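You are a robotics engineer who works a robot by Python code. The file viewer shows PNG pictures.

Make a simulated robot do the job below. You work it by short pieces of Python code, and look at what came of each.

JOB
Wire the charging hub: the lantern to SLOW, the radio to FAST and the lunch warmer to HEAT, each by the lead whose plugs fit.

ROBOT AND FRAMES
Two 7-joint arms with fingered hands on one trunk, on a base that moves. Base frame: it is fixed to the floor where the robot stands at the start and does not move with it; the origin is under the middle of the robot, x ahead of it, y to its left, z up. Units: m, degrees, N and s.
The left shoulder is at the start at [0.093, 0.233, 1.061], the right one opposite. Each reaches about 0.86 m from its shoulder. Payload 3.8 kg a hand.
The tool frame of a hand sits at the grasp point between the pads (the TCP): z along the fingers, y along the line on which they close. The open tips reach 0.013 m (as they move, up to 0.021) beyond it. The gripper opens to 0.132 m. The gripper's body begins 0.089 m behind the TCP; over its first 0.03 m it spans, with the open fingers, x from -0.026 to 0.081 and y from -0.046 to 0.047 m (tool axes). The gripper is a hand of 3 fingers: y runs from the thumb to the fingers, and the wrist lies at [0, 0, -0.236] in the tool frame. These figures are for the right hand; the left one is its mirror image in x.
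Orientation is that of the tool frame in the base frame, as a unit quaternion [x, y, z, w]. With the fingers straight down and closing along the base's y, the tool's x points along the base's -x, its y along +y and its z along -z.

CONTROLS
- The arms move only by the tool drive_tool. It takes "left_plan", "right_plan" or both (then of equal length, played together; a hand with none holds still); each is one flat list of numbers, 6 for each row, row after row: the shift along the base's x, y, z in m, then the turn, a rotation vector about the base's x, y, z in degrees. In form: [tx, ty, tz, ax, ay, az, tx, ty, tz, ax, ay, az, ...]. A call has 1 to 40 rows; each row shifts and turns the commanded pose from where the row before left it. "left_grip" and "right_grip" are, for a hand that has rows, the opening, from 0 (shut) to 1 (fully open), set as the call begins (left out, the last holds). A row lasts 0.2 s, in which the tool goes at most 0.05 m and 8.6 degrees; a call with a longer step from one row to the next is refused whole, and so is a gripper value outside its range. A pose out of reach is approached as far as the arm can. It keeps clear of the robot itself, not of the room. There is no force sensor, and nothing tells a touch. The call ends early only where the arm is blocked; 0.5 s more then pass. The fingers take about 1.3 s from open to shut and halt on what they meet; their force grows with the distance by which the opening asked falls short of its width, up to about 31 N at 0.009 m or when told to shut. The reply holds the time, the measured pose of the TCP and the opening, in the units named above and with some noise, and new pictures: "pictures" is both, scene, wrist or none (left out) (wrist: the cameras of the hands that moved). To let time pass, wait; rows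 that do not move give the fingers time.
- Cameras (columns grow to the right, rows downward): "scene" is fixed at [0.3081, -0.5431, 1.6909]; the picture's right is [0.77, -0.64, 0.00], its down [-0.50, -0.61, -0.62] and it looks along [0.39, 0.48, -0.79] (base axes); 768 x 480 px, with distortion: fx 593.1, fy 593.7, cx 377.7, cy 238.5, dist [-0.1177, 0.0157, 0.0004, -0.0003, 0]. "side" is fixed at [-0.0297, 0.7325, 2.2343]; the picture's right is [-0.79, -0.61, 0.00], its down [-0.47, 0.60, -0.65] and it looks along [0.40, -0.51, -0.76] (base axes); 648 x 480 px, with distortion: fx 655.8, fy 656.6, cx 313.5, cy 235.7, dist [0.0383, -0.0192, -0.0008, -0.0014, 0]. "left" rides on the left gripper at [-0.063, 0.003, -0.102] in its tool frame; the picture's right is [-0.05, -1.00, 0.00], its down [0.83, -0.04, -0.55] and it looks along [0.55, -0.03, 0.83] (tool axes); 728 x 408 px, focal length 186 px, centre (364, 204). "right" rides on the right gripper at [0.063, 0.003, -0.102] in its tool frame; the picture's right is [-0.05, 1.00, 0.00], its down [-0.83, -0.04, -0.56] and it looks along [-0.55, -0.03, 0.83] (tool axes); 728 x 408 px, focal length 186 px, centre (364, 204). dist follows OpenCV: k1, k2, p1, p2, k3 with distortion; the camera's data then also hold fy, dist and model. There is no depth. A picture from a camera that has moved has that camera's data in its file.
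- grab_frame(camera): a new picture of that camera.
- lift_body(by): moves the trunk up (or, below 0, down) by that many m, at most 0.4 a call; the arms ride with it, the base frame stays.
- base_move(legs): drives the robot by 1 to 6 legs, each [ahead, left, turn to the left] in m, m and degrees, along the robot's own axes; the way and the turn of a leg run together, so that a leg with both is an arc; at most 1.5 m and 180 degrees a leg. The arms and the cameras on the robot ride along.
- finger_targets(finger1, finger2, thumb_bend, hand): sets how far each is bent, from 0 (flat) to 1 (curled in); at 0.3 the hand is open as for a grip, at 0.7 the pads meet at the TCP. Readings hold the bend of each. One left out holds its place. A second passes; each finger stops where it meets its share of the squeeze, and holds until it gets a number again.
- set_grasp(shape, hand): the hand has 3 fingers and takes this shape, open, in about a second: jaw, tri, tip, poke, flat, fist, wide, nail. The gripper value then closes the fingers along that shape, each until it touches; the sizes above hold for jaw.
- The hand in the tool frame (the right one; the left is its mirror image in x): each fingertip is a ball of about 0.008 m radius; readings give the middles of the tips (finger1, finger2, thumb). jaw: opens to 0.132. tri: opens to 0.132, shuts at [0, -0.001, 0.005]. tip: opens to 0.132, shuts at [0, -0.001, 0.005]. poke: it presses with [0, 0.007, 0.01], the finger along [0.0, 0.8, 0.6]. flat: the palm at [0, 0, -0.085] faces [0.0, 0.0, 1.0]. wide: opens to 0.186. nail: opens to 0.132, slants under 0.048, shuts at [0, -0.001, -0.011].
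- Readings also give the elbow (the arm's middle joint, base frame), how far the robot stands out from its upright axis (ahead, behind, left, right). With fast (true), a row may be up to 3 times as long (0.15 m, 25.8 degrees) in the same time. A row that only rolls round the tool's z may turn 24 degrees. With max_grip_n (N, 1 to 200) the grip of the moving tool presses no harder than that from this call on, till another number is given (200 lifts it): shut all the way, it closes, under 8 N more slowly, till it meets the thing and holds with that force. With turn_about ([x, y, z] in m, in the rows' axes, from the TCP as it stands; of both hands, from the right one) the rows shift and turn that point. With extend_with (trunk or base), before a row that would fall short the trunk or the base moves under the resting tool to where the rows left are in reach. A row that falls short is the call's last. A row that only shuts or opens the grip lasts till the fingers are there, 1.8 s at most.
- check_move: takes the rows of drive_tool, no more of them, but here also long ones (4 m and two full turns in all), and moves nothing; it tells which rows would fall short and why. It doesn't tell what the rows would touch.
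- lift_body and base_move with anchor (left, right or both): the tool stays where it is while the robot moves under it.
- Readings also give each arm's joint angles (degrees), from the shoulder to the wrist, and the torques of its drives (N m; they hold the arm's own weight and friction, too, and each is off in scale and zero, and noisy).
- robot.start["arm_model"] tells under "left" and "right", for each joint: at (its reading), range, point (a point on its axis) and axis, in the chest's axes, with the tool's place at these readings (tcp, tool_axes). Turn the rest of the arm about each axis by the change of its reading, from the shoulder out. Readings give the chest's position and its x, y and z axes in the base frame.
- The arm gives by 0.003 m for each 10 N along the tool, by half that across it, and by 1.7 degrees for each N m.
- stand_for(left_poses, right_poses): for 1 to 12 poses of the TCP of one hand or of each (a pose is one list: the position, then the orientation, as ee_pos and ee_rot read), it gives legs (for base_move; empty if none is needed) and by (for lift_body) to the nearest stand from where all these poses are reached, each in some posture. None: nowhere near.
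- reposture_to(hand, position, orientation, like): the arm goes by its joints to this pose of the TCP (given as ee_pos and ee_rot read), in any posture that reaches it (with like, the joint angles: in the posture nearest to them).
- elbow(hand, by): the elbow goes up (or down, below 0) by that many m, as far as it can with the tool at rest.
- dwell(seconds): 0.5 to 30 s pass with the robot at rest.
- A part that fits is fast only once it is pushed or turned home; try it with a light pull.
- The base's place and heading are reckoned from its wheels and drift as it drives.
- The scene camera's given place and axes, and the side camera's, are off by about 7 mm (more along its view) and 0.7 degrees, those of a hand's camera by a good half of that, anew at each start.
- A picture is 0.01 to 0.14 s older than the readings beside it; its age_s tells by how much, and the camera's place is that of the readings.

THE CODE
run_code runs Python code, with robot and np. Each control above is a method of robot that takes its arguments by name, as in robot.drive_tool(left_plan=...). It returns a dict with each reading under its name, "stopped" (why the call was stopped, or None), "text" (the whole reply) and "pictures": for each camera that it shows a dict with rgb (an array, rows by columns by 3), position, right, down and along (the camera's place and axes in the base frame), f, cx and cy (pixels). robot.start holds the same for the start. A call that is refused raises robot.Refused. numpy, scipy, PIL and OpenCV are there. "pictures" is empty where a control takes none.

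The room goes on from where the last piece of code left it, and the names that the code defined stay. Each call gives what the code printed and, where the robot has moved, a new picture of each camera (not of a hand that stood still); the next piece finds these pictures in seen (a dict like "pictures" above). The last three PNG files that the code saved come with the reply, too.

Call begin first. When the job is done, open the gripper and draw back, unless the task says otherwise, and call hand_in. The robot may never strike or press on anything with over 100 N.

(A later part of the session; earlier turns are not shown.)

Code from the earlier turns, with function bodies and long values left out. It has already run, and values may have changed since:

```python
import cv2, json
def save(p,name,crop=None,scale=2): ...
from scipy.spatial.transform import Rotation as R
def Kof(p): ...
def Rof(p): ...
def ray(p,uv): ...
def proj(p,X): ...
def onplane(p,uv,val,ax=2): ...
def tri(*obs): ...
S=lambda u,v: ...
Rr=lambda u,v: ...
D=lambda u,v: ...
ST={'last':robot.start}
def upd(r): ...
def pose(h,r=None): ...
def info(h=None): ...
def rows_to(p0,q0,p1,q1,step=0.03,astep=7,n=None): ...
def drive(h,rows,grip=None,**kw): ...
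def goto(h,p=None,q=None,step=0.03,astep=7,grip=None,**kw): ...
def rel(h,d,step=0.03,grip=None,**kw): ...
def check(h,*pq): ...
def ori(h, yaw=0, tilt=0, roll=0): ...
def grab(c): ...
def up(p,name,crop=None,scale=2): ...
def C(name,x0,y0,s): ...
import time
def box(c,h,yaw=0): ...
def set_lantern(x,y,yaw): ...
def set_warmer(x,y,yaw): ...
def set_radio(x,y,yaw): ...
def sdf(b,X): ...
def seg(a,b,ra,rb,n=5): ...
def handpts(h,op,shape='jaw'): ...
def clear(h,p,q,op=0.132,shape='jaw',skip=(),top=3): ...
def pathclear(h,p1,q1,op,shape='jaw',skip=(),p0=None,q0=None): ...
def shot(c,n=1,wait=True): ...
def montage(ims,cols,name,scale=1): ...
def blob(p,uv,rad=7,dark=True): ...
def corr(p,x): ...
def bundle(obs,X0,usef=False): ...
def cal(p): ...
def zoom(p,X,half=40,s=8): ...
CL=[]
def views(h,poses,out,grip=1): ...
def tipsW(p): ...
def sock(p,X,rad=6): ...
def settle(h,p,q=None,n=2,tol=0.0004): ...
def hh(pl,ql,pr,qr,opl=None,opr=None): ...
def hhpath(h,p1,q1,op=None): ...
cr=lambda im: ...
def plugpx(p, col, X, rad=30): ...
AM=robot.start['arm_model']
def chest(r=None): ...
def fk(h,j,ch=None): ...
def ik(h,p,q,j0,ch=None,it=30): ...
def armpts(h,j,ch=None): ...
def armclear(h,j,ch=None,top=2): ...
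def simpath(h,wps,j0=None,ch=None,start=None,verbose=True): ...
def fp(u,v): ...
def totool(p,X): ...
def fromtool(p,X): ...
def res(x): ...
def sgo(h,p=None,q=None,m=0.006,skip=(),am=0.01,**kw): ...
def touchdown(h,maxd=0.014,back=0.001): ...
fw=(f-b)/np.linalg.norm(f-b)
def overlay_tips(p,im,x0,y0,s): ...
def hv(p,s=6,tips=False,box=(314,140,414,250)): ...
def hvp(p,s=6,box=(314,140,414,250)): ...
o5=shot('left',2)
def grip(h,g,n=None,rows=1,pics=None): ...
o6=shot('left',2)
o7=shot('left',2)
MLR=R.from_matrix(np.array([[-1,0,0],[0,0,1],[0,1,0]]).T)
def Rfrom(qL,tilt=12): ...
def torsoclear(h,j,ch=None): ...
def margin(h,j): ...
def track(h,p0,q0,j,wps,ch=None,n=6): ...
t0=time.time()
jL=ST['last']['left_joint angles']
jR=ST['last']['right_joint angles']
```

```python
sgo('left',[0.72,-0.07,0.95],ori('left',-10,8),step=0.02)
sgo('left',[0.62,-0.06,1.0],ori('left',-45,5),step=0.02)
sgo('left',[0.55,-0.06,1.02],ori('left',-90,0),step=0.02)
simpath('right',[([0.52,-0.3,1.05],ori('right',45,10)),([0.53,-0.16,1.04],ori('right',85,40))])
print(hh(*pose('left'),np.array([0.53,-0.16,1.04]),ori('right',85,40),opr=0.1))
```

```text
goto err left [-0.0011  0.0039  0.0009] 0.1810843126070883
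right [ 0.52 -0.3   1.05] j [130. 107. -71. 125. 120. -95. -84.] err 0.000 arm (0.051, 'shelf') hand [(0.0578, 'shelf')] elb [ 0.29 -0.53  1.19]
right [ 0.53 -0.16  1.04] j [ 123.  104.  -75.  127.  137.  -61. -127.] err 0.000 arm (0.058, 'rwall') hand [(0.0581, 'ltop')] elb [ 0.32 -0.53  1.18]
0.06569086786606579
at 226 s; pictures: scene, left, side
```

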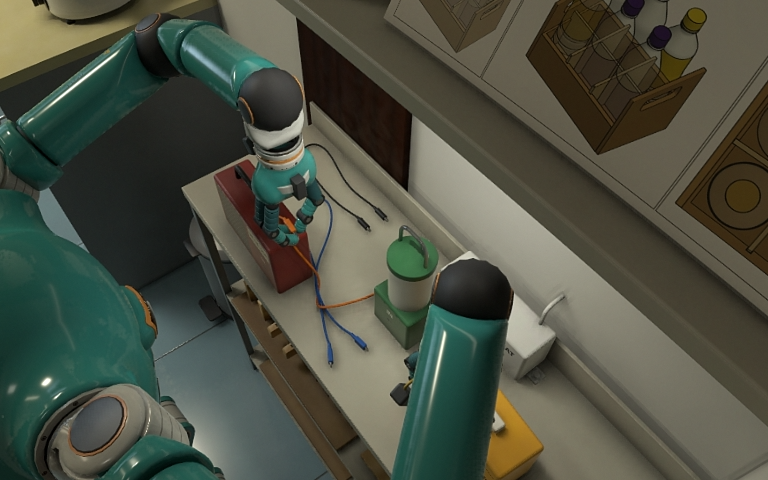

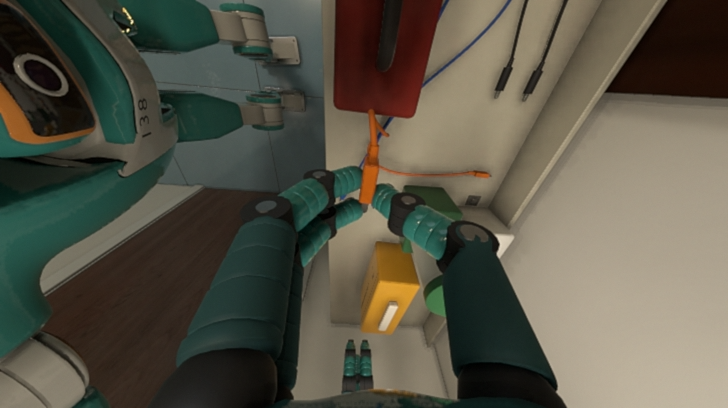

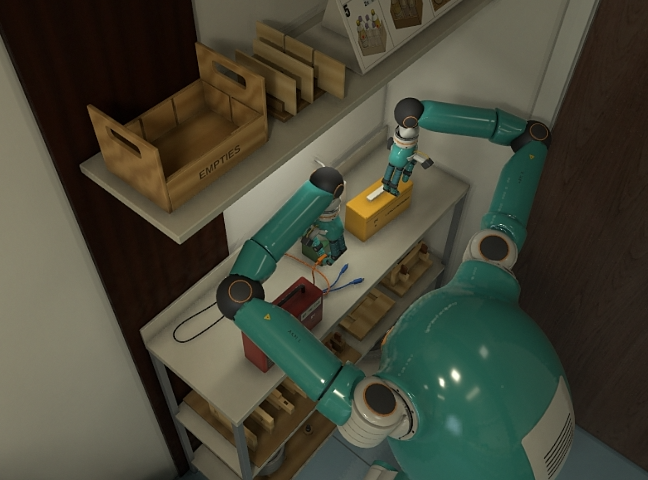

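```python
sgo('right',[0.52,-0.3,1.05],ori('right',45,10),grip=0.8)
k1=shot('right',2)
sgo('right',[0.535,-0.15,1.03],ori('right',85,40))
k2=shot('right',4); ks_=shot('scene',3)
A=cv2.resize(ks_['rgb'][200:380,260:410],None,fx=4.5,fy=4.5,interpolation=cv2.INTER_CUBIC)
B=cv2.resize(CL[5]['rgb'][40:175,420:555],None,fx=6,fy=6,interpolation=cv2.INTER_CUBIC)
save(np.hstack([A,B]),'a.png',None,1)
save(zoom(k2,pose('left')[0]+[0,-0.015,-0.005],30,12)[0],'b.png',None,1)
```

```text
at 231 s; pictures: scene, right, side, a.png, b.png
```

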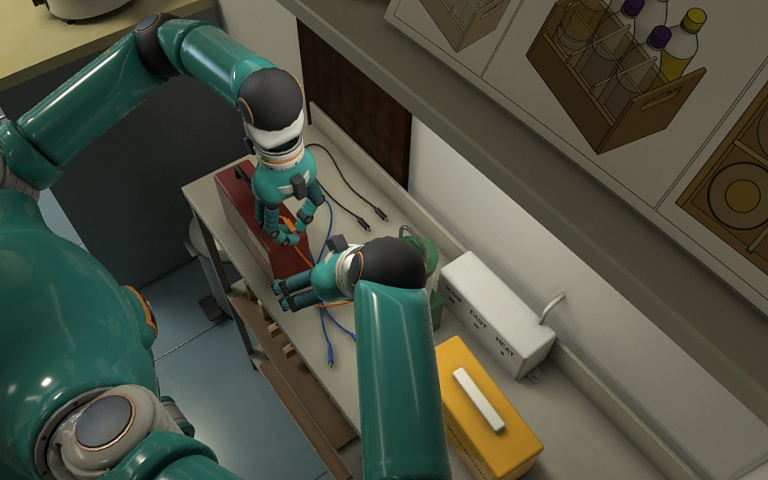

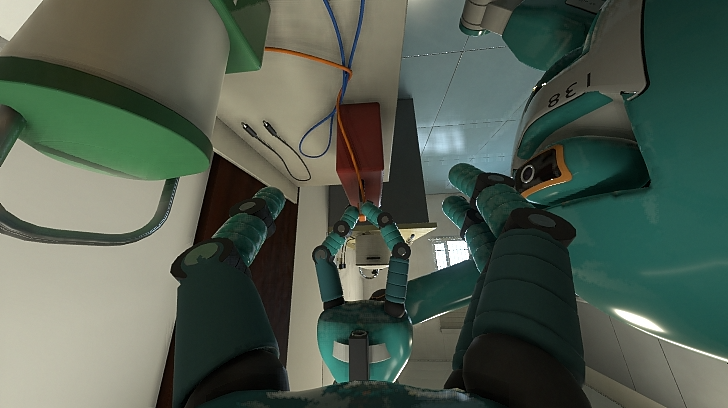

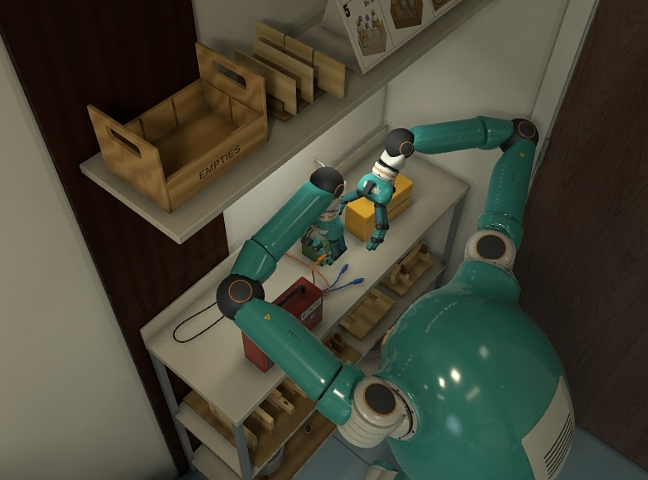

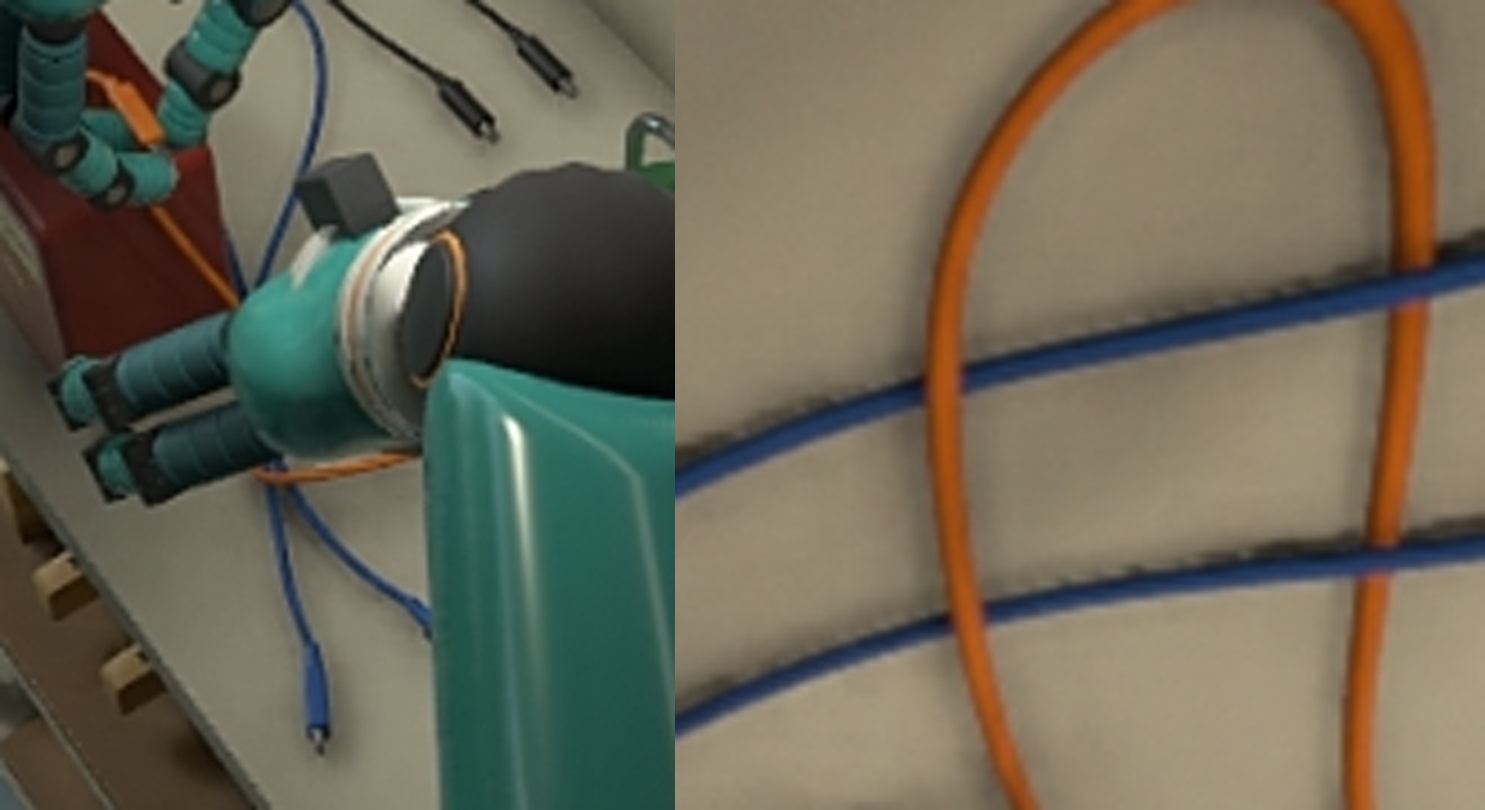

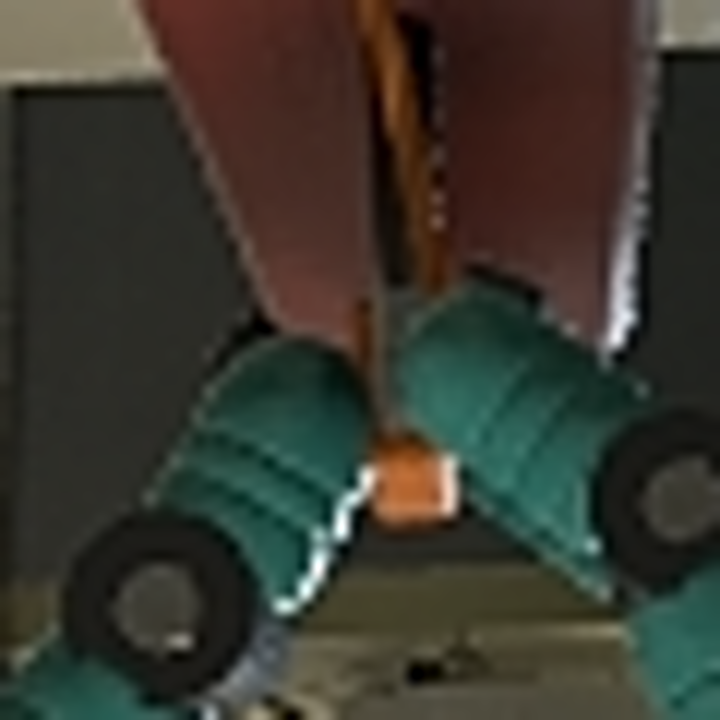

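```python
sgo('right',[0.52,-0.3,1.05],ori('right',45,10),grip=0.25)
sgo('right',[0.52,-0.3,1.05],ori('right',-50,0))
cS=np.array([0.54,-0.05,1.02])
qLs=R.from_euler('z',-150,degrees=True)*R.from_euler('x',40,degrees=True)*ori('left')
sgo('left',cS,ori('left',-150,0,0)); sgo('left',cS,qLs)
# plug in the left tool frame
pz=hvp(o7)
def ontool(ob,val,ax=2):
    p,uv=ob; o,v=ray(p,uv); o=totool(p,o); v=p['tcp'][1].inv().apply(v); return o+v*(val-o[ax])/v[ax]
f=ontool(pz(912,380),0.001); b=ontool(pz(944,155),0.001); print(f,b,np.linalg.norm(f-b))
def frame(a,w):
    a=np.array(a,float)/np.linalg.norm(a); w=np.array(w,float)-a*np.dot(a,w); w/=np.linalg.norm(w); return a,w
def Rgrip(a,w,tilt):
    # right tool orientation for a plug with axis a, fingers on the +w side
    a,w=frame(a,w); return R.from_matrix(np.array([-a,w,np.cross(-a,w)]).T)*R.from_euler('y',-tilt,degrees=True)
pl,ql=pose('left'); aW=ql.apply(f-b); aW/=np.linalg.norm(aW); wW=ql.apply([0,0,1]); FW=pl+ql.apply(f+[0,0,0.008])
qRs=Rgrip(aW,wW,10); zR=qRs.apply([0,0,1]); gR=FW-0.020*aW-0.0045*zR
print(gR,zR)
simpath('right',[([0.53,-0.22,1.06],ori('right',-140,0,-20)),(gR-0.07*zR,qRs),(gR,qRs)])
```

```text
goto err right [-0.0011 -0.0026  0.0025] 0.27947068864330776
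goto err right [-0.001   0.0021 -0.0036] 0.3312071176828282
[ 0.0063 -0.0003  0.001 ] [-0.019  -0.0021  0.001 ] 0.025372738965277336
[ 0.5577 -0.0518  1.0173] [-0.471   0.6073 -0.6398]
right [ 0.53 -0.22  1.06] j [132.  90. -78. 110. 135. -98. 106.] err 0.000 arm (0.001, 'shelf') hand [(-0.0031, 'shelf')] elb [ 0.38 -0.49  1.21]
right [ 0.5906 -0.0943  1.0621] j [122.  70. -79.  87. 154. -88. 104.] err 0.000 arm (0.006, 'shelf') hand [(-0.003, 'lhandle')] elb [ 0.47 -0.43  1.17]
right [ 0.5577 -0.0518  1.0173] j [119.  69. -80.  98. 152. -76. 107.] err 0.000 arm (0.049, 'lhandle') hand [(-0.0001, 'lhandle')] elb [ 0.48 -0.43  1.16]
at 241 s; pictures: scene, right, left, side
```

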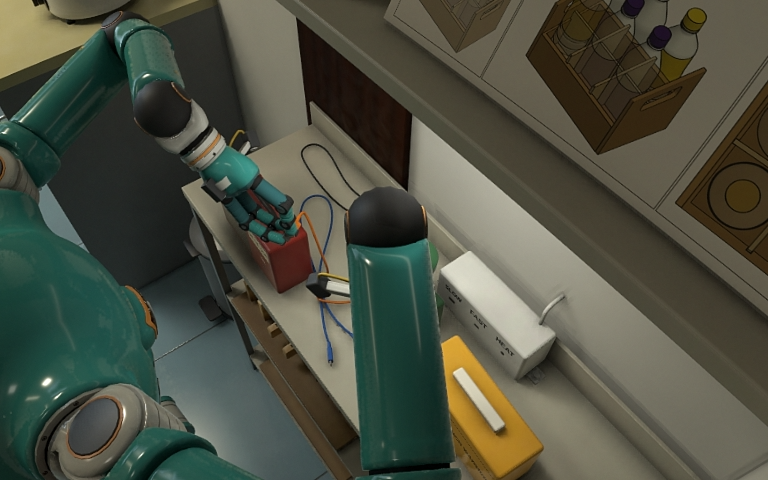

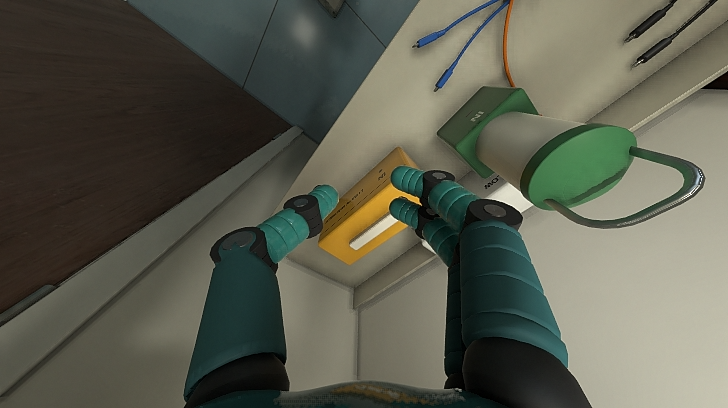

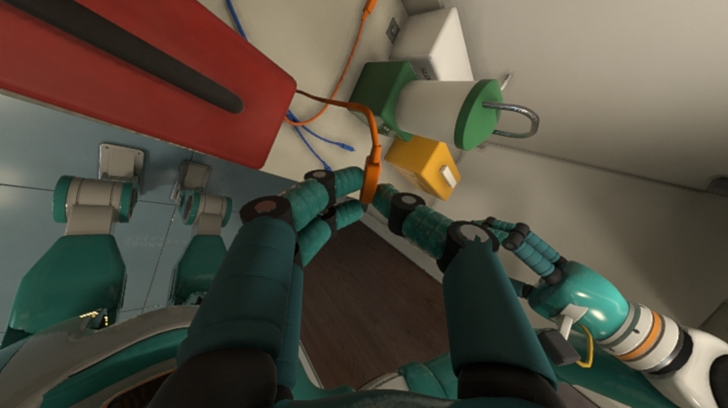

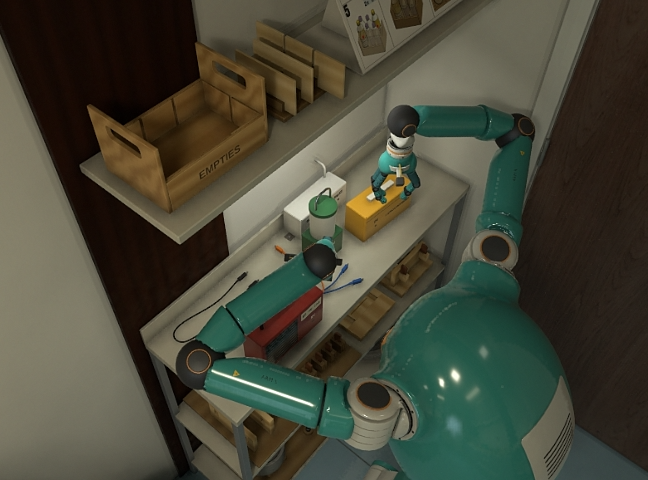

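```python
PL={'f':f+[0,0,0.008],'a':(f-b)/np.linalg.norm(f-b),'w':np.array([0,0,1.])}
def rgoal(pl,ql,back=0.020,tilt=10,dz=0.0045):
    aW=ql.apply(PL['a']); q=Rgrip(aW,ql.apply(PL['w']),tilt); return pl+ql.apply(PL['f'])-back*aW-dz*q.apply([0,0,1]),q
for c,psi,rho in [([0.49,-0.02,1.02],-155,40),([0.49,-0.03,1.02],-160,35),([0.48,-0.04,1.0],-160,35),([0.5,-0.02,1.03],-165,35)]:
    c=np.array(c); q=R.from_euler('z',psi,degrees=True)*R.from_euler('x',rho,degrees=True)*ori('left'); g,qr=rgoal(c,q)
    print(c,psi,rho); j,_,_=simpath('left',[(c,q)]); print(torsoclear('left',j))
    simpath('right',[([0.48,-0.2,1.05],ori('right',-140,0,-20)),(g-0.06*qr.apply([0,0,1]),qr),(g,qr)])
```

```text
[ 0.49 -0.02  1.02] -155 40
left [ 0.49 -0.02  1.02] j [ 112.   61.  -49.  142.   87.  -71. -133.] err 0.000 arm (0.137, 'shelf') hand [(0.0573, 'radio')] elb [0.5  0.4  1.14]
0.07270108950895822
right [ 0.48 -0.2   1.05] j [133.  93. -76. 121. 138. -93. 113.] err 0.000 arm (0.024, 'shelf') hand [(0.0303, 'shelf')] elb [ 0.37 -0.5   1.21]
right [ 0.5322 -0.0624  1.0554] j [123.  76. -78. 106. 154. -73. 114.] err 0.000 arm (0.028, 'shelf') hand [(0.0463, 'lhandle')] elb [ 0.45 -0.45  1.18]
right [ 0.5072 -0.0236  1.0171] j [121.  73. -80. 113. 151. -63. 117.] err 0.000 arm (0.061, 'lhandle') hand [(0.0464, 'radio')] elb [ 0.46 -0.44  1.17]
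[ 0.49 -0.03  1.02] -160 35
left [ 0.49 -0.03  1.02] j [ 115.   58.  -51.  136.   93.  -74. -141.] err 0.000 arm (0.134, 'shelf') hand [(0.0577, 'radio')] elb [0.51 0.38 1.14]
0.08307130048505718
right [ 0.48 -0.2   1.05] j [133.  93. -76. 121. 138. -93. 113.] err 0.000 arm (0.024, 'shelf') hand [(0.0303, 'shelf')] elb [ 0.37 -0.5   1.21]
right [ 0.5293 -0.0786  1.0504] j [120.  83. -79. 110. 158. -68. 111.] err 0.000 arm (0.031, 'shelf') hand [(0.0199, 'lhandle')] elb [ 0.42 -0.48  1.17]
right [ 0.5067 -0.0348  1.0162] j [118.  78. -81. 117. 154. -57. 114.] err 0.000 arm (0.05, 'lhandle') hand [(0.0435, 'lhandle')] elb [ 0.44 -0.46  1.17]
[ 0.48 -0.04  1.  ] -160 35
left [ 0.48 -0.04  1.  ] j [ 114.   55.  -53.  139.   88.  -73. -137.] err 0.000 arm (0.137, 'shelf') hand [(0.0489, 'radio')] elb [0.52 0.37 1.13]
0.06619461859500704
right [ 0.48 -0.2   1.05] j [133.  93. -76. 121. 138. -93. 113.] err 0.000 arm (0.024, 'shelf') hand [(0.0303, 'shelf')] elb [ 0.37 -0.5   1.21]
right [ 0.5193 -0.0886  1.0304] j [118.  85. -80. 114. 157. -67. 109.] err 0.000 arm (0.034, 'shelf') hand [(0.0113, 'lhandle')] elb [ 0.41 -0.49  1.17]
right [ 0.4967 -0.0448  0.9962] j [116.  80. -82. 120. 153. -56. 112.] err 0.000 arm (0.04, 'lhandle') hand [(0.035, 'lhandle')] elb [ 0.43 -0.47  1.16]
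[ 0.5  -0.02  1.03] -165 35
left [ 0.5  -0.02  1.03] j [ 113.   60.  -49.  133.   98.  -73. -152.] err 0.000 arm (0.117, 'shelf') hand [(0.0562, 'rhandle')] elb [0.5  0.4  1.14]
0.10557345696218767
right [ 0.48 -0.2   1.05] j [133.  93. -76. 121. 138. -93. 113.] err 0.000 arm (0.024, 'shelf') hand [(0.0303, 'shelf')] elb [ 0.37 -0.5   1.21]
right [ 0.5349 -0.0719  1.0604] j [121.  84. -79. 112. 157. -64. 116.] err 0.000 arm (0.03, 'shelf') hand [(0.0269, 'lhandle')] elb [ 0.42 -0.48  1.18]
right [ 0.5163 -0.0262  1.0262] j [120.  79. -81. 118. 153. -54. 119.] err 0.000 arm (0.061, 'lhandle') hand [(0.0535, 'lhandle')] elb [ 0.44 -0.46  1.17]
at 241 s; pictures: none, as the robot has not moved
```

```python
cS=np.array([0.495,-0.02,1.02]); qLs=R.from_euler('z',-158,degrees=True)*R.from_euler('x',38,degrees=True)*ori('left')
sgo('left',cS,qLs); upd(robot.dwell(seconds=0.5))
g,qr=rgoal(*pose('left')); zR=qr.apply([0,0,1]); xR=qr.apply([1,0,0])
sgo('right',[0.47,-0.22,1.05],ori('right',-90,0,0))
sgo('right',[0.48,-0.16,1.05],ori('right',-140,0,-25))
sgo('right',g-0.06*zR,qr,grip=0.27); h1=shot('right',2)
sgo('right',g-0.03*zR+0.02*xR,qr,m=0.0); h2=shot('right',2); l1=shot('left',2)
print(hh(*pose('left'),g,qr,opr=0.035),hh(*pose('left'),g,qr,opr=0.016))
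montage([hv(h1,5),hv(h2,5),hv(l1,5)],3,'a.png')
```

```text
goto err right [ 0.0028 -0.0004  0.0014] 0.22131351292449278
-0.0036375230211029078 -0.002911616030138054
at 251 s; pictures: scene, right, left, side, a.png
```

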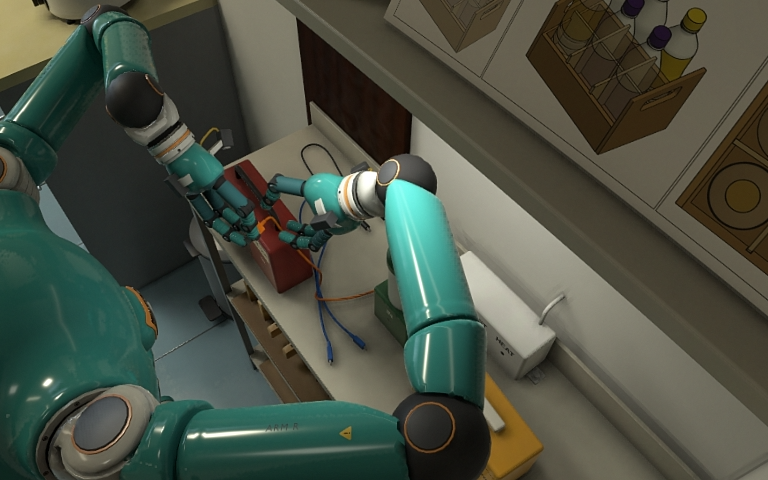

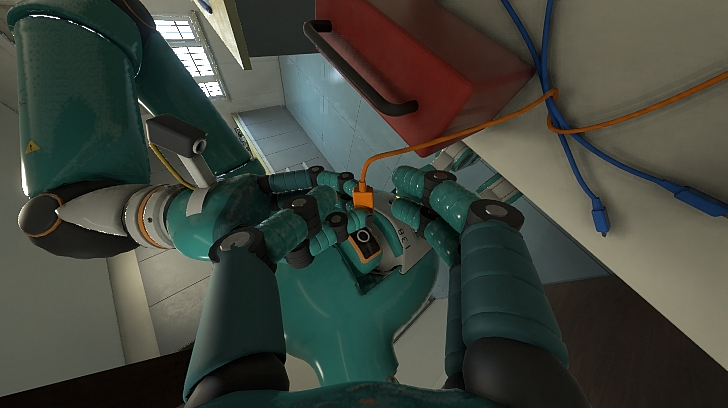

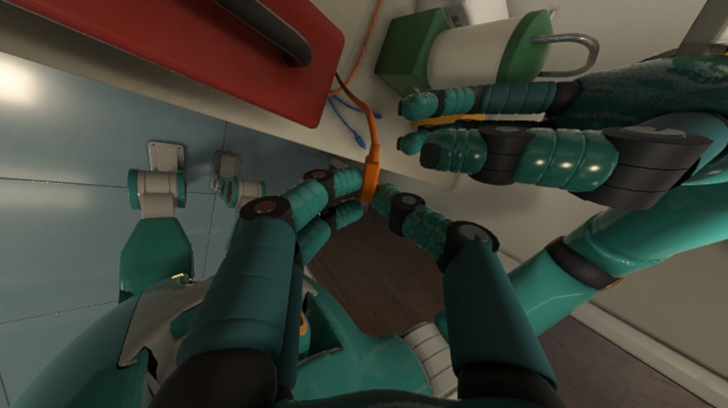

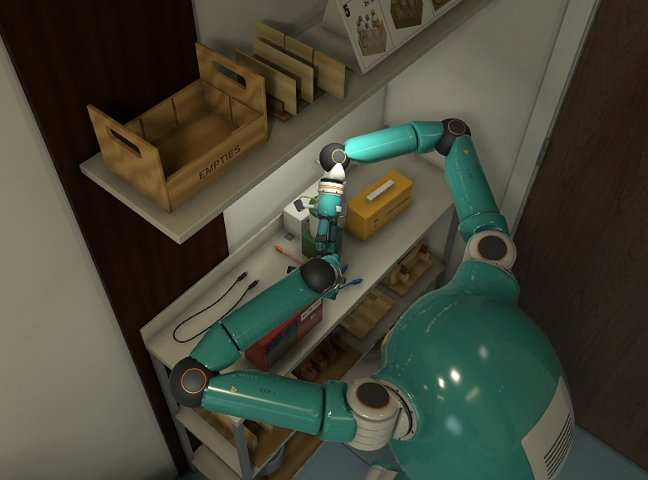

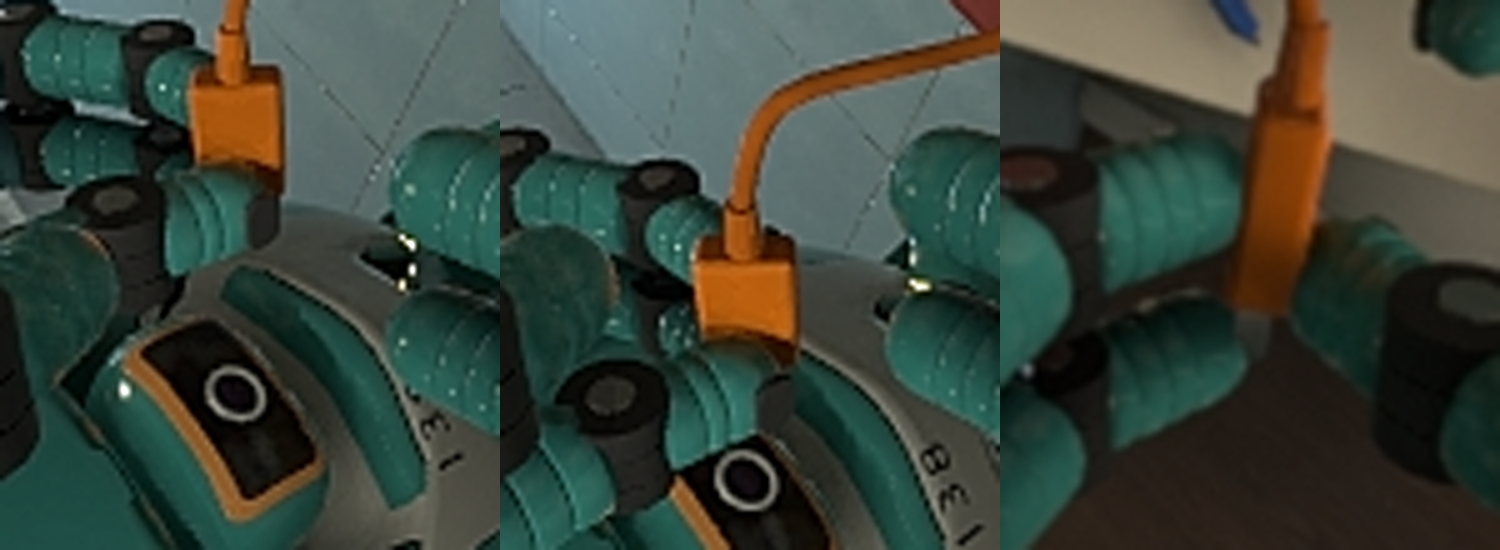

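```python
a_=hvp(h1,5); b_=hvp(h2,5); c_=hvp(l1,5)
Bt=tri(a_(237,88),b_(746,262)); print('back top edge by R',Bt)
pl,ql=pose('left'); aW=ql.apply(PL['a']); tW=-ql.apply([0,1,0]); wW=ql.apply([0,0,1])
pred=pl+ql.apply(PL['f'])-0.025*aW+0.004*tW; d=Bt[0]-pred; print('diff a,w,t',d@aW,d@wW,d@tW)
print('width',np.linalg.norm(tri(a_(190,88),b_(694,262))[0]-tri(a_(284,88),b_(797,262))[0]))
g,qr=rgoal(pl,ql,back=0.021); g=g+wW*(d@wW)
goto('right',g-0.012*zR+0.008*xR,qr,step=0.006,grip=0.23); h3=shot('right',2); l2=shot('left',2)
goto('right',g+0.003*xR,qr,step=0.003); h4=shot('right',2); l3=shot('left',2)
print(pose('right')[0]-g,pose('left')[0]-pl)
montage([hv(h3,5),hv(l2,5),hv(h4,5),hv(l3,5)],2,'a.png')
```

```text
back top edge by R (array([ 0.5208, -0.0202,  1.0181]), [[-0.2, 0.0], [0.3, -0.0]])
diff a,w,t -0.00558225232219448 -0.0014595599875341638 0.002219834776835165
width 0.01644836025589238
[ 0.0034  0.0015 -0.0024] [0. 0. 0.]
at 255 s; pictures: scene, right, side, a.png
```

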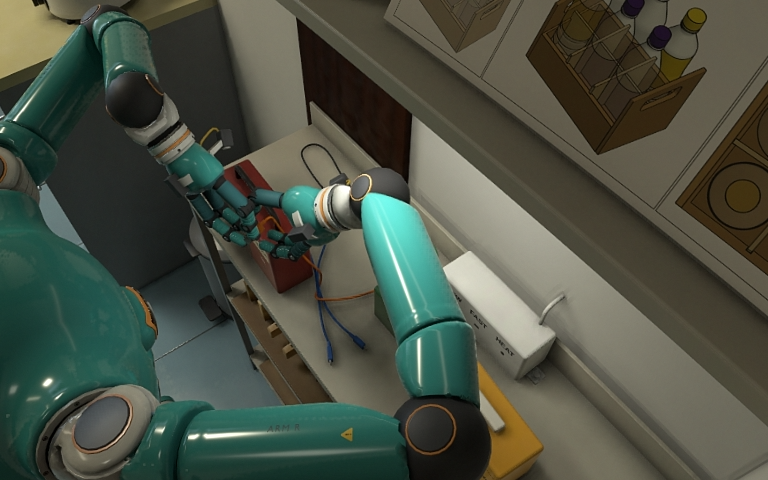

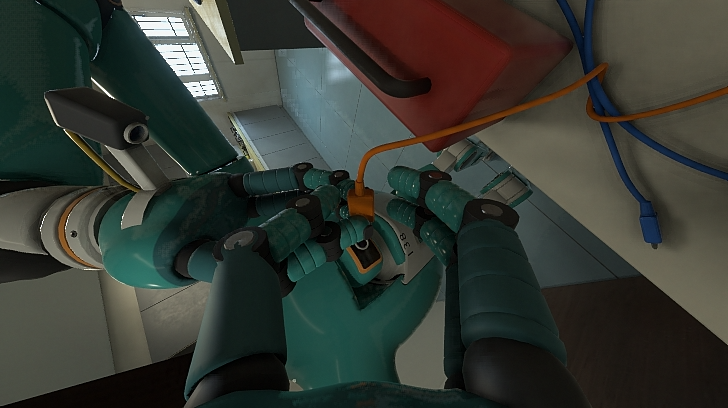

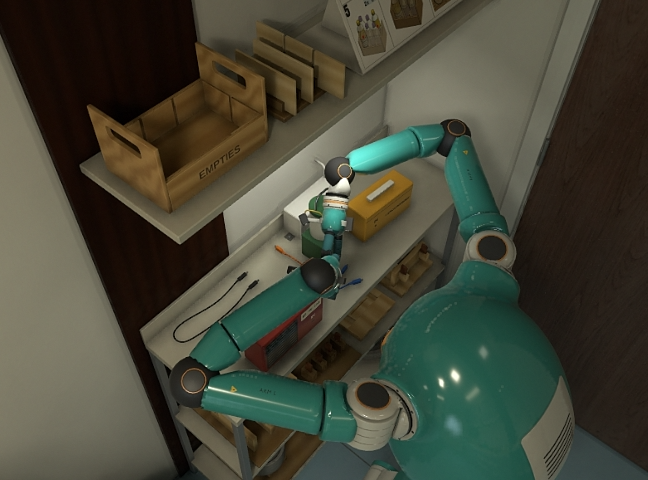

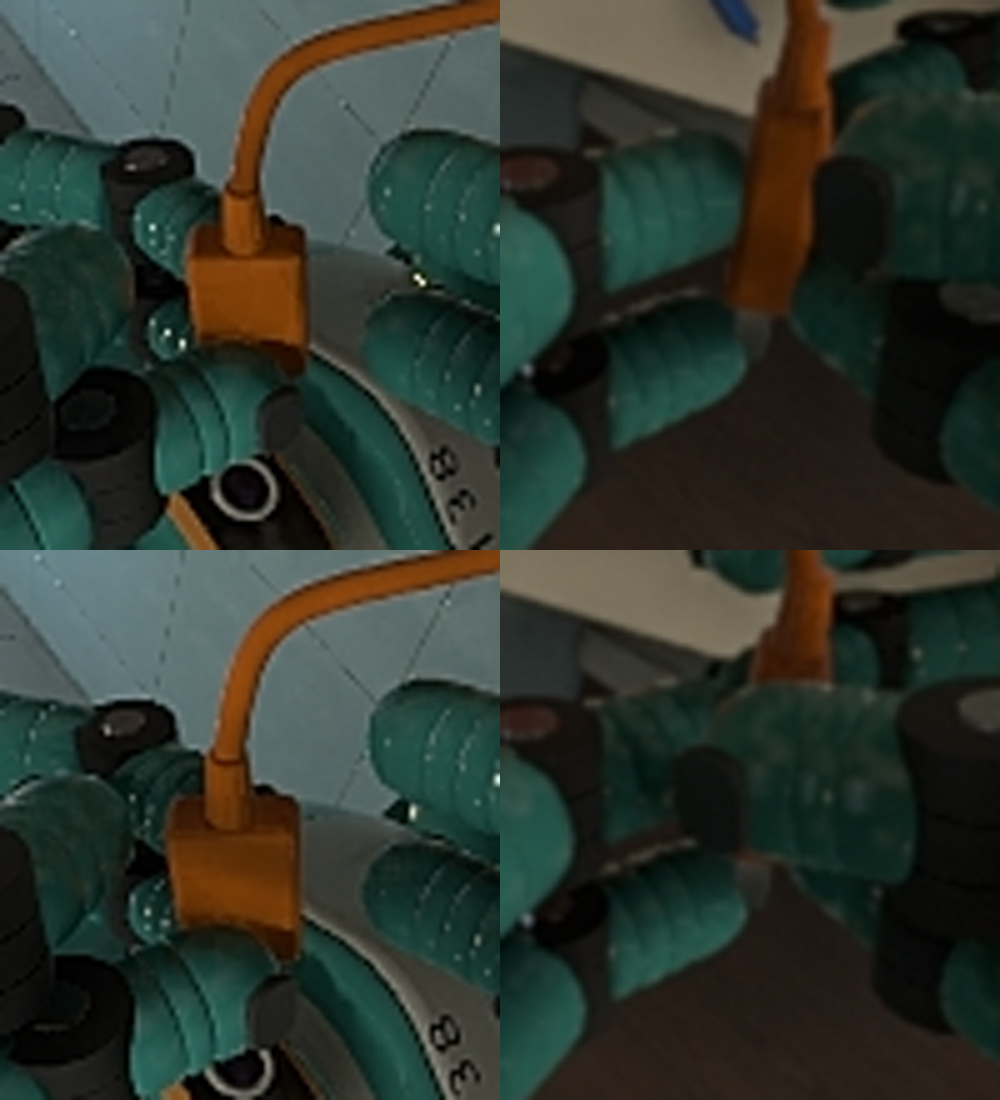

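```python
c3=hvp(h3,5); c4=hvp(h4,5)
BLc=tri(a_(190,88),b_(694,262),c3(188,257),c4(167,828)); BRc=tri(a_(284,88),b_(797,262),c3(306,257),c4(300,830)); FRc=tri(a_(283,196),b_(798,365),c3(307,376),c4(300,960))
for X in (BLc,BRc,FRc): print(totool(h4,X[0])*1000,X[1])
print(h4['state']['right_fingertips'])
```

```text
[  5.1372 -10.2216  -4.0796] [[-0.4, -0.0], [0.1, 0.0], [0.3, -0.1], [0.1, 0.1]]
[ 4.5054  5.962  -4.3556] [[-0.7, 0.1], [-0.1, 0.1], [0.8, 0.1], [0.3, -0.3]]
[-17.2335   5.7137  -2.4458] [[-0.3, 0.0], [-0.2, -0.0], [0.3, 0.2], [0.3, -0.2]]
[[0.0119, 0.0229, 0.0051], [-0.0124, 0.0226, 0.0045], [-0.0005, -0.024, 0.0043]]
at 255 s; pictures: none, as the robot has not moved
```

```python
pr,qr_=pose('right')
def tmove(h,d,rv=(0,0,0),n=2,**kw):
    q=pose(h)[1]; row=list(q.apply(np.array(d,float))/n)+list(q.apply(np.array(rv,float))/n)
    return drive(h,[row]*n+[[0]*6],**kw)
tmove('right',[0.0005,-0.0015,-0.0022],[0,2,0]); upd(robot.dwell(seconds=0.5))
print(qr_.inv().apply(pose('right')[0]-pr)*1000)
grip('right',0,8)
h5=shot('right',2); l5=shot('left',2)
montage([hv(h5,5),hv(l5,5)],2,'a.png')
```

```text
[ 0.2926 -2.7331 -1.7391]
grip 0.0097 [[0.0118, 0.0095, 0.0052], [-0.0117, 0.0151, 0.0059], [-0.0004, -0.0156, 0.0035]] [0.69, 0.66, 0.66]
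at 260 s; pictures: scene, right, side, a.png
```

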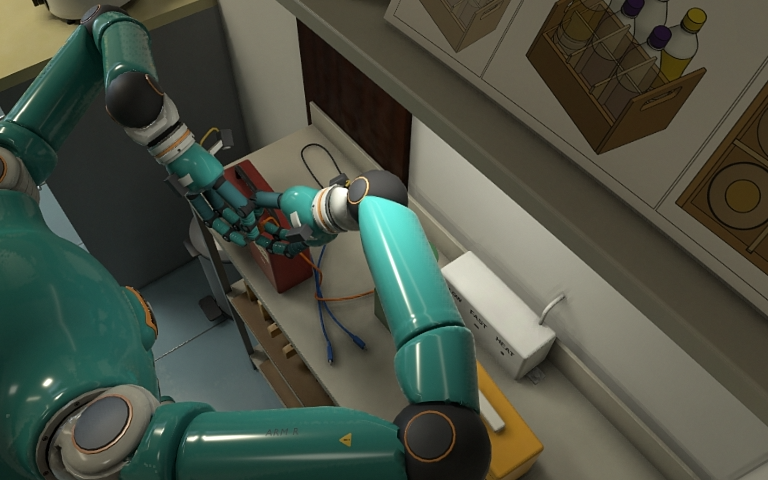

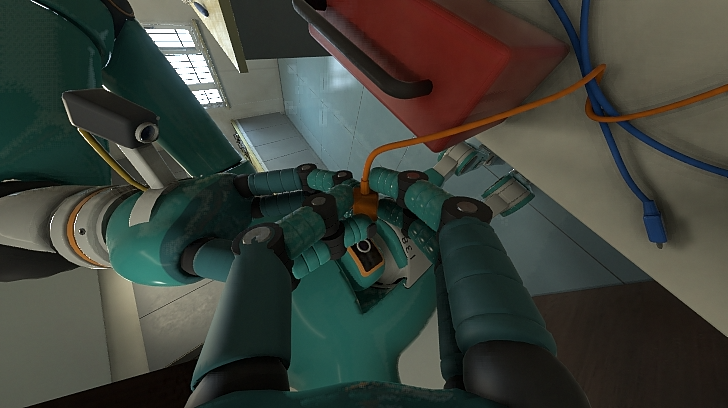

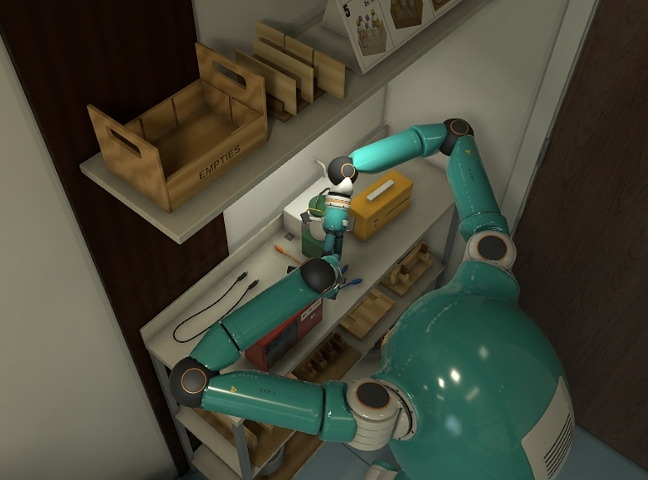

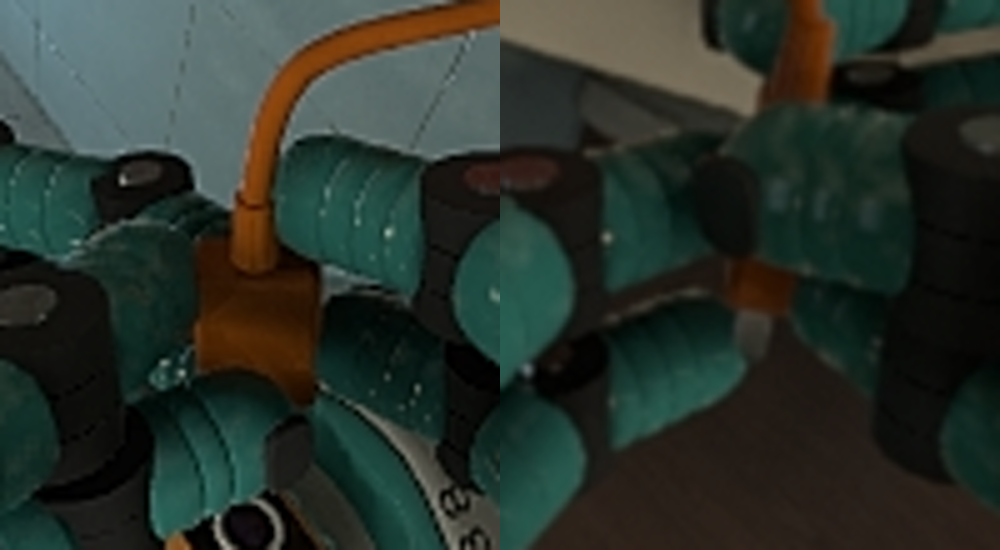

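```python
grip('right',0,14)
grip('left',0.1)
h6=shot('right',1)
tmove('left',[0.03,0,-0.004],n=6); tmove('left',[0.015,0,-0.03],n=4)
grip('right',0,22)
h7=shot('right',4); l6=shot('left',4)
print(h7['state']['right_fingertips'])
montage([hv(h6,5),hv(h7,5),zoom(l6,pose('right')[0],55,5)[0][:,25:525]],3,'a.png')
```

```text
grip 0.0095 [[0.0112, 0.0092, 0.0053], [-0.0117, 0.0151, 0.0059], [-0.0004, -0.0144, 0.0037]] [0.69, 0.66, 0.67]
grip 0.0113 [[-0.0117, 0.0146, 0.0061], [0.0121, 0.0138, 0.0064], [0.0006, -0.0151, 0.0035]] [0.66, 0.66, 0.66]
grip 0.009 [[0.0125, 0.0091, 0.0053], [-0.0115, 0.0138, 0.0061], [0.0002, -0.0126, 0.0044]] [0.7, 0.66, 0.67]
[[0.0125, 0.0091, 0.0053], [-0.0115, 0.0138, 0.0061], [0.0002, -0.0126, 0.0044]]
at 268 s; pictures: scene, left, side, a.png
```

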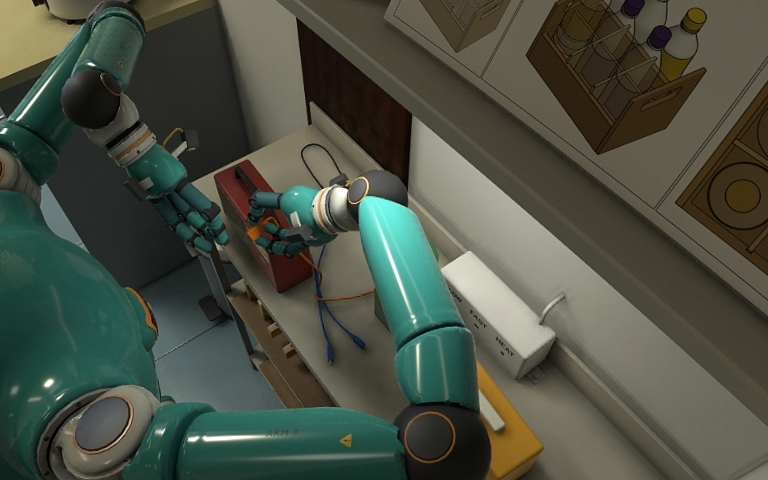

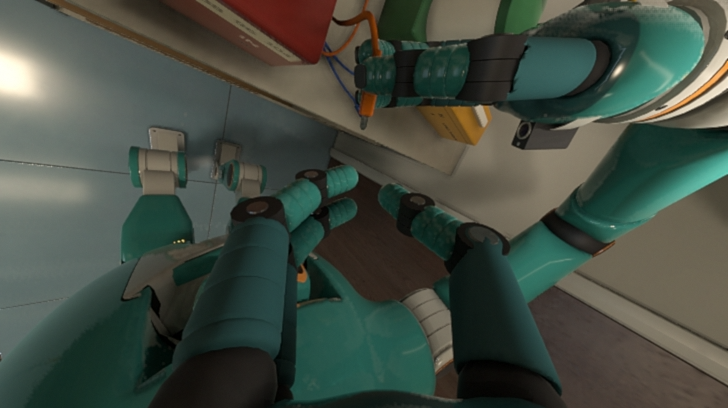

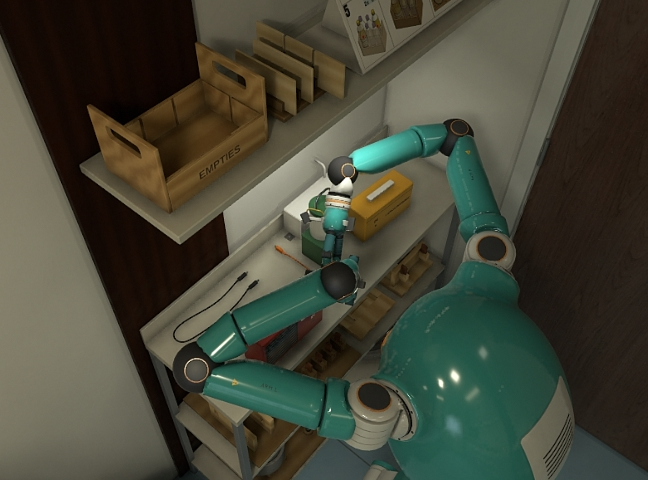

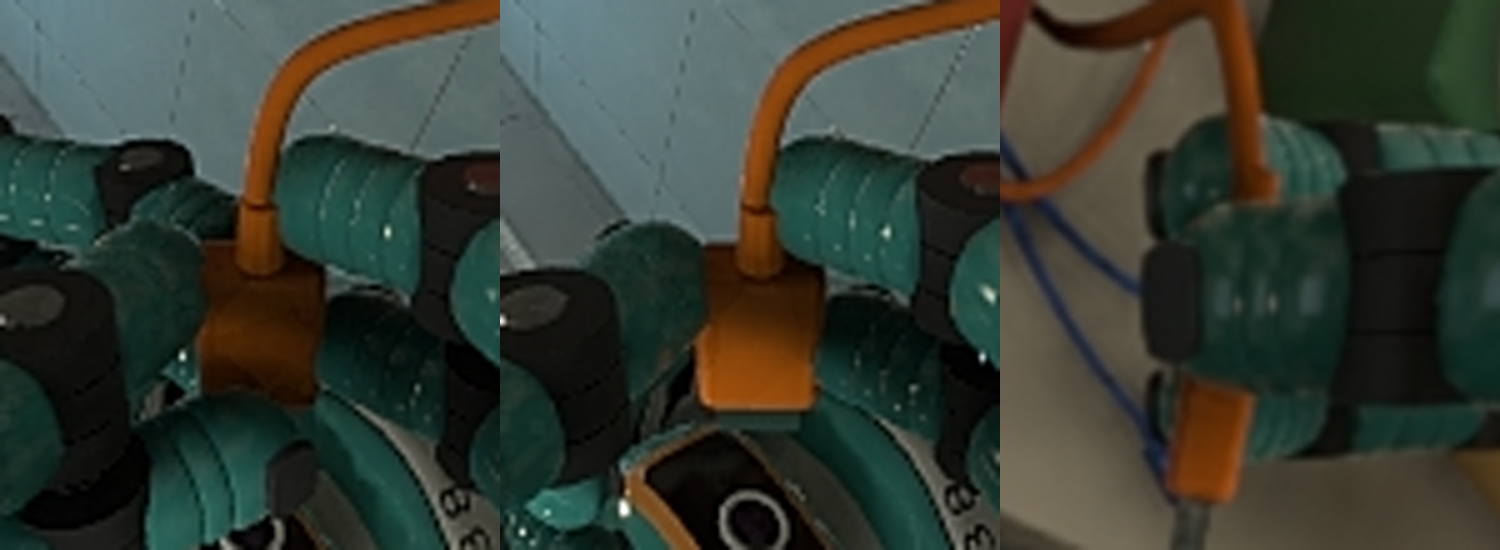

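```python
sgo('left',[0.47,0.06,1.07],ori('left',-150,0,20),m=0.002)
sgo('left',[0.5,0.16,1.07],ori('left',-70,5,0))
sgo('right',[0.51,-0.1,1.0],ori('right',-140,5,-10),step=0.015)
sgo('right',[0.52,-0.18,0.95],ori('right',-90,8,0),step=0.015)
sgo('right',[0.53,-0.26,0.93],ori('right',-50,8,0),step=0.015)
for lx,ly in [(0.657,-0.16),(0.657,-0.14),(0.657,-0.12),(0.645,-0.125),(0.657,-0.11)]:
    set_lantern(lx,ly,-3); print(lx,ly,[clear('right',[x,-0.228,0.866],ori('right',-2,8),0.016,top=2) for x in (0.68,0.697)],clear('right',[0.68,-0.228,0.866],ori('right',-2,8),0.03,top=1))
set_lantern(0.659,-0.194,-3)
```

```text
goto err left [0.001  0.0018 0.0032] 0.22723970334375343
goto err left [-0.0031 -0.0021 -0.0048] 0.25172567809773616
0.657 -0.16 [[(-0.0274, 'ltop'), (-0.0238, 'lbase')], [(-0.0272, 'ltop'), (-0.023, 'lbase')]] [(-0.0312, 'ltop')]
0.657 -0.14 [[(-0.0109, 'lbase'), (-0.0078, 'ltop')], [(-0.0111, 'lbase'), (-0.0083, 'ltop')]] [(-0.0125, 'lbase')]
0.657 -0.12 [[(0.0086, 'lbase'), (0.0122, 'ltop')], [(-0.0021, 'hub'), (0.0077, 'lbase')]] [(0.0047, 'lbase')]
0.645 -0.125 [[(0.003, 'lbase'), (0.0069, 'ltop')], [(-0.0021, 'hub'), (0.0021, 'lbase')]] [(-0.0009, 'lbase')]
0.657 -0.11 [[(0.0149, 'hub'), (0.0165, 'warmer')], [(-0.0021, 'hub'), (0.0177, 'lbase')]] [(0.0131, 'warmer')]
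at 277 s; pictures: scene, right, left, side
```

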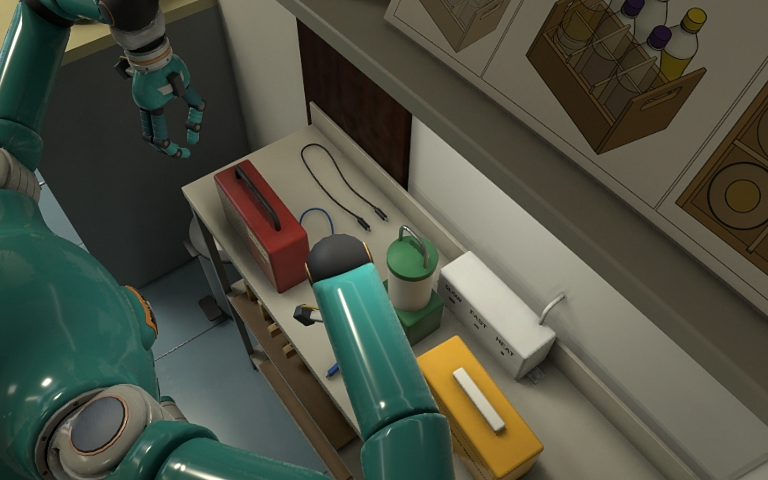

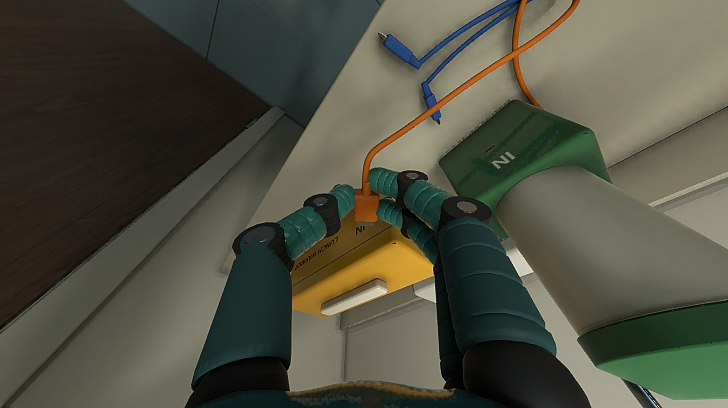

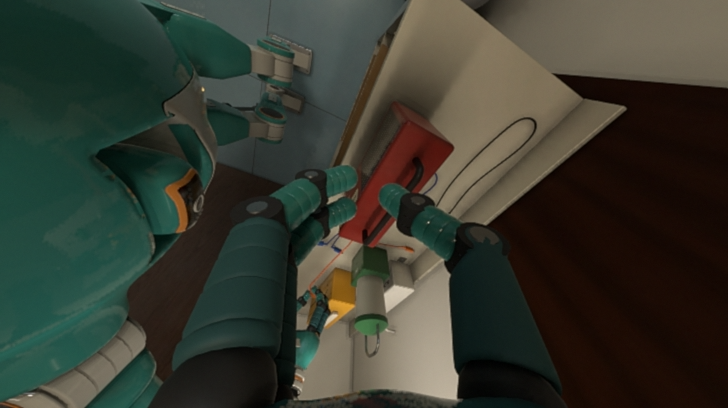

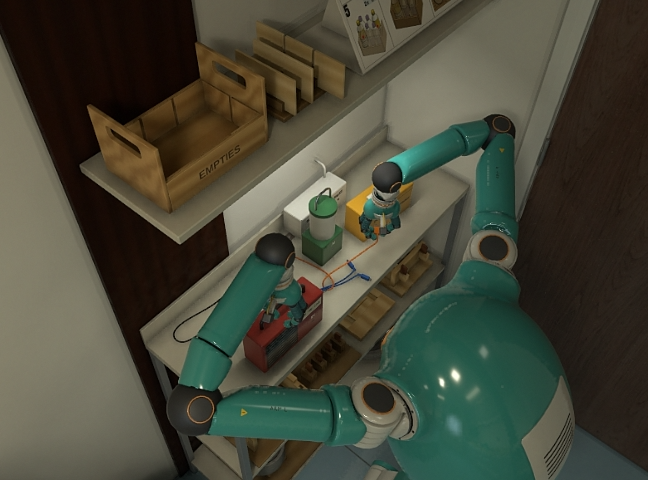

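```python
LAN0=np.array([0.659,-0.194])
qg=ori('left',-88,52); zL=qg.apply([0,0,1]); gL=np.array([0.659,-0.194,0.945])
simpath('left',[([0.56,0.02,1.06],ori('left',-88,20)),(gL-0.09*zL,qg),(gL,qg),(gL+[0,0.085,0],qg)])
sgo('left',[0.56,0.02,1.06],ori('left',-88,20),grip=0.9)
sgo('left',gL-0.1*zL,qg); m1=shot('left',2)
print(hh(gL,qg,*pose('right'),opl=0.12))
save(m1,'a.png',(214,80,514,400),3)
```

```text
left [0.56 0.02 1.06] j [122.  58. -55. 110. 114. -89. -93.] err 0.000 arm (0.011, 'shelf') hand [(0.0063, 'shelf')] elb [0.5  0.38 1.18]
left [ 0.6565 -0.1231  1.0004] j [ 104.   44.  -54.   95.  101.  -57. -108.] err 0.000 arm (0.018, 'shelf') hand [(0.0098, 'ltop')] elb [0.54 0.33 1.06]
left [ 0.659 -0.194  0.945] j [ 103.   32.  -60.   87.   94.  -51. -107.] err 0.000 arm (0.019, 'rhandle') hand [(-0.0311, 'ltop')] elb [0.55 0.27 1.04]
left [ 0.659 -0.109  0.945] j [  97.   45.  -56.   97.   99.  -53. -112.] err 0.000 arm (0.019, 'rhandle') hand [(0.023, 'radio')] elb [0.53 0.34 1.03]
arm near (0.009, 'shelf')
Traceback (most recent call last):
  File "code54", line 6, in <module>
    sgo('left',gL-0.1*zL,qg); m1=shot('left',2)
    ~~~^^^^^^^^^^^^^^^^^^^^^
  File "code38", line 7, in sgo
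    if c[0]<m: raise Exception('too close %s'%(c,))
               ^^^^^^^^^^^^^^^^^^^^^^^^^^^^^^^^^^^^
Exception: too close (0.0053, 'shelf')
at 279 s; pictures: scene, left, side
```

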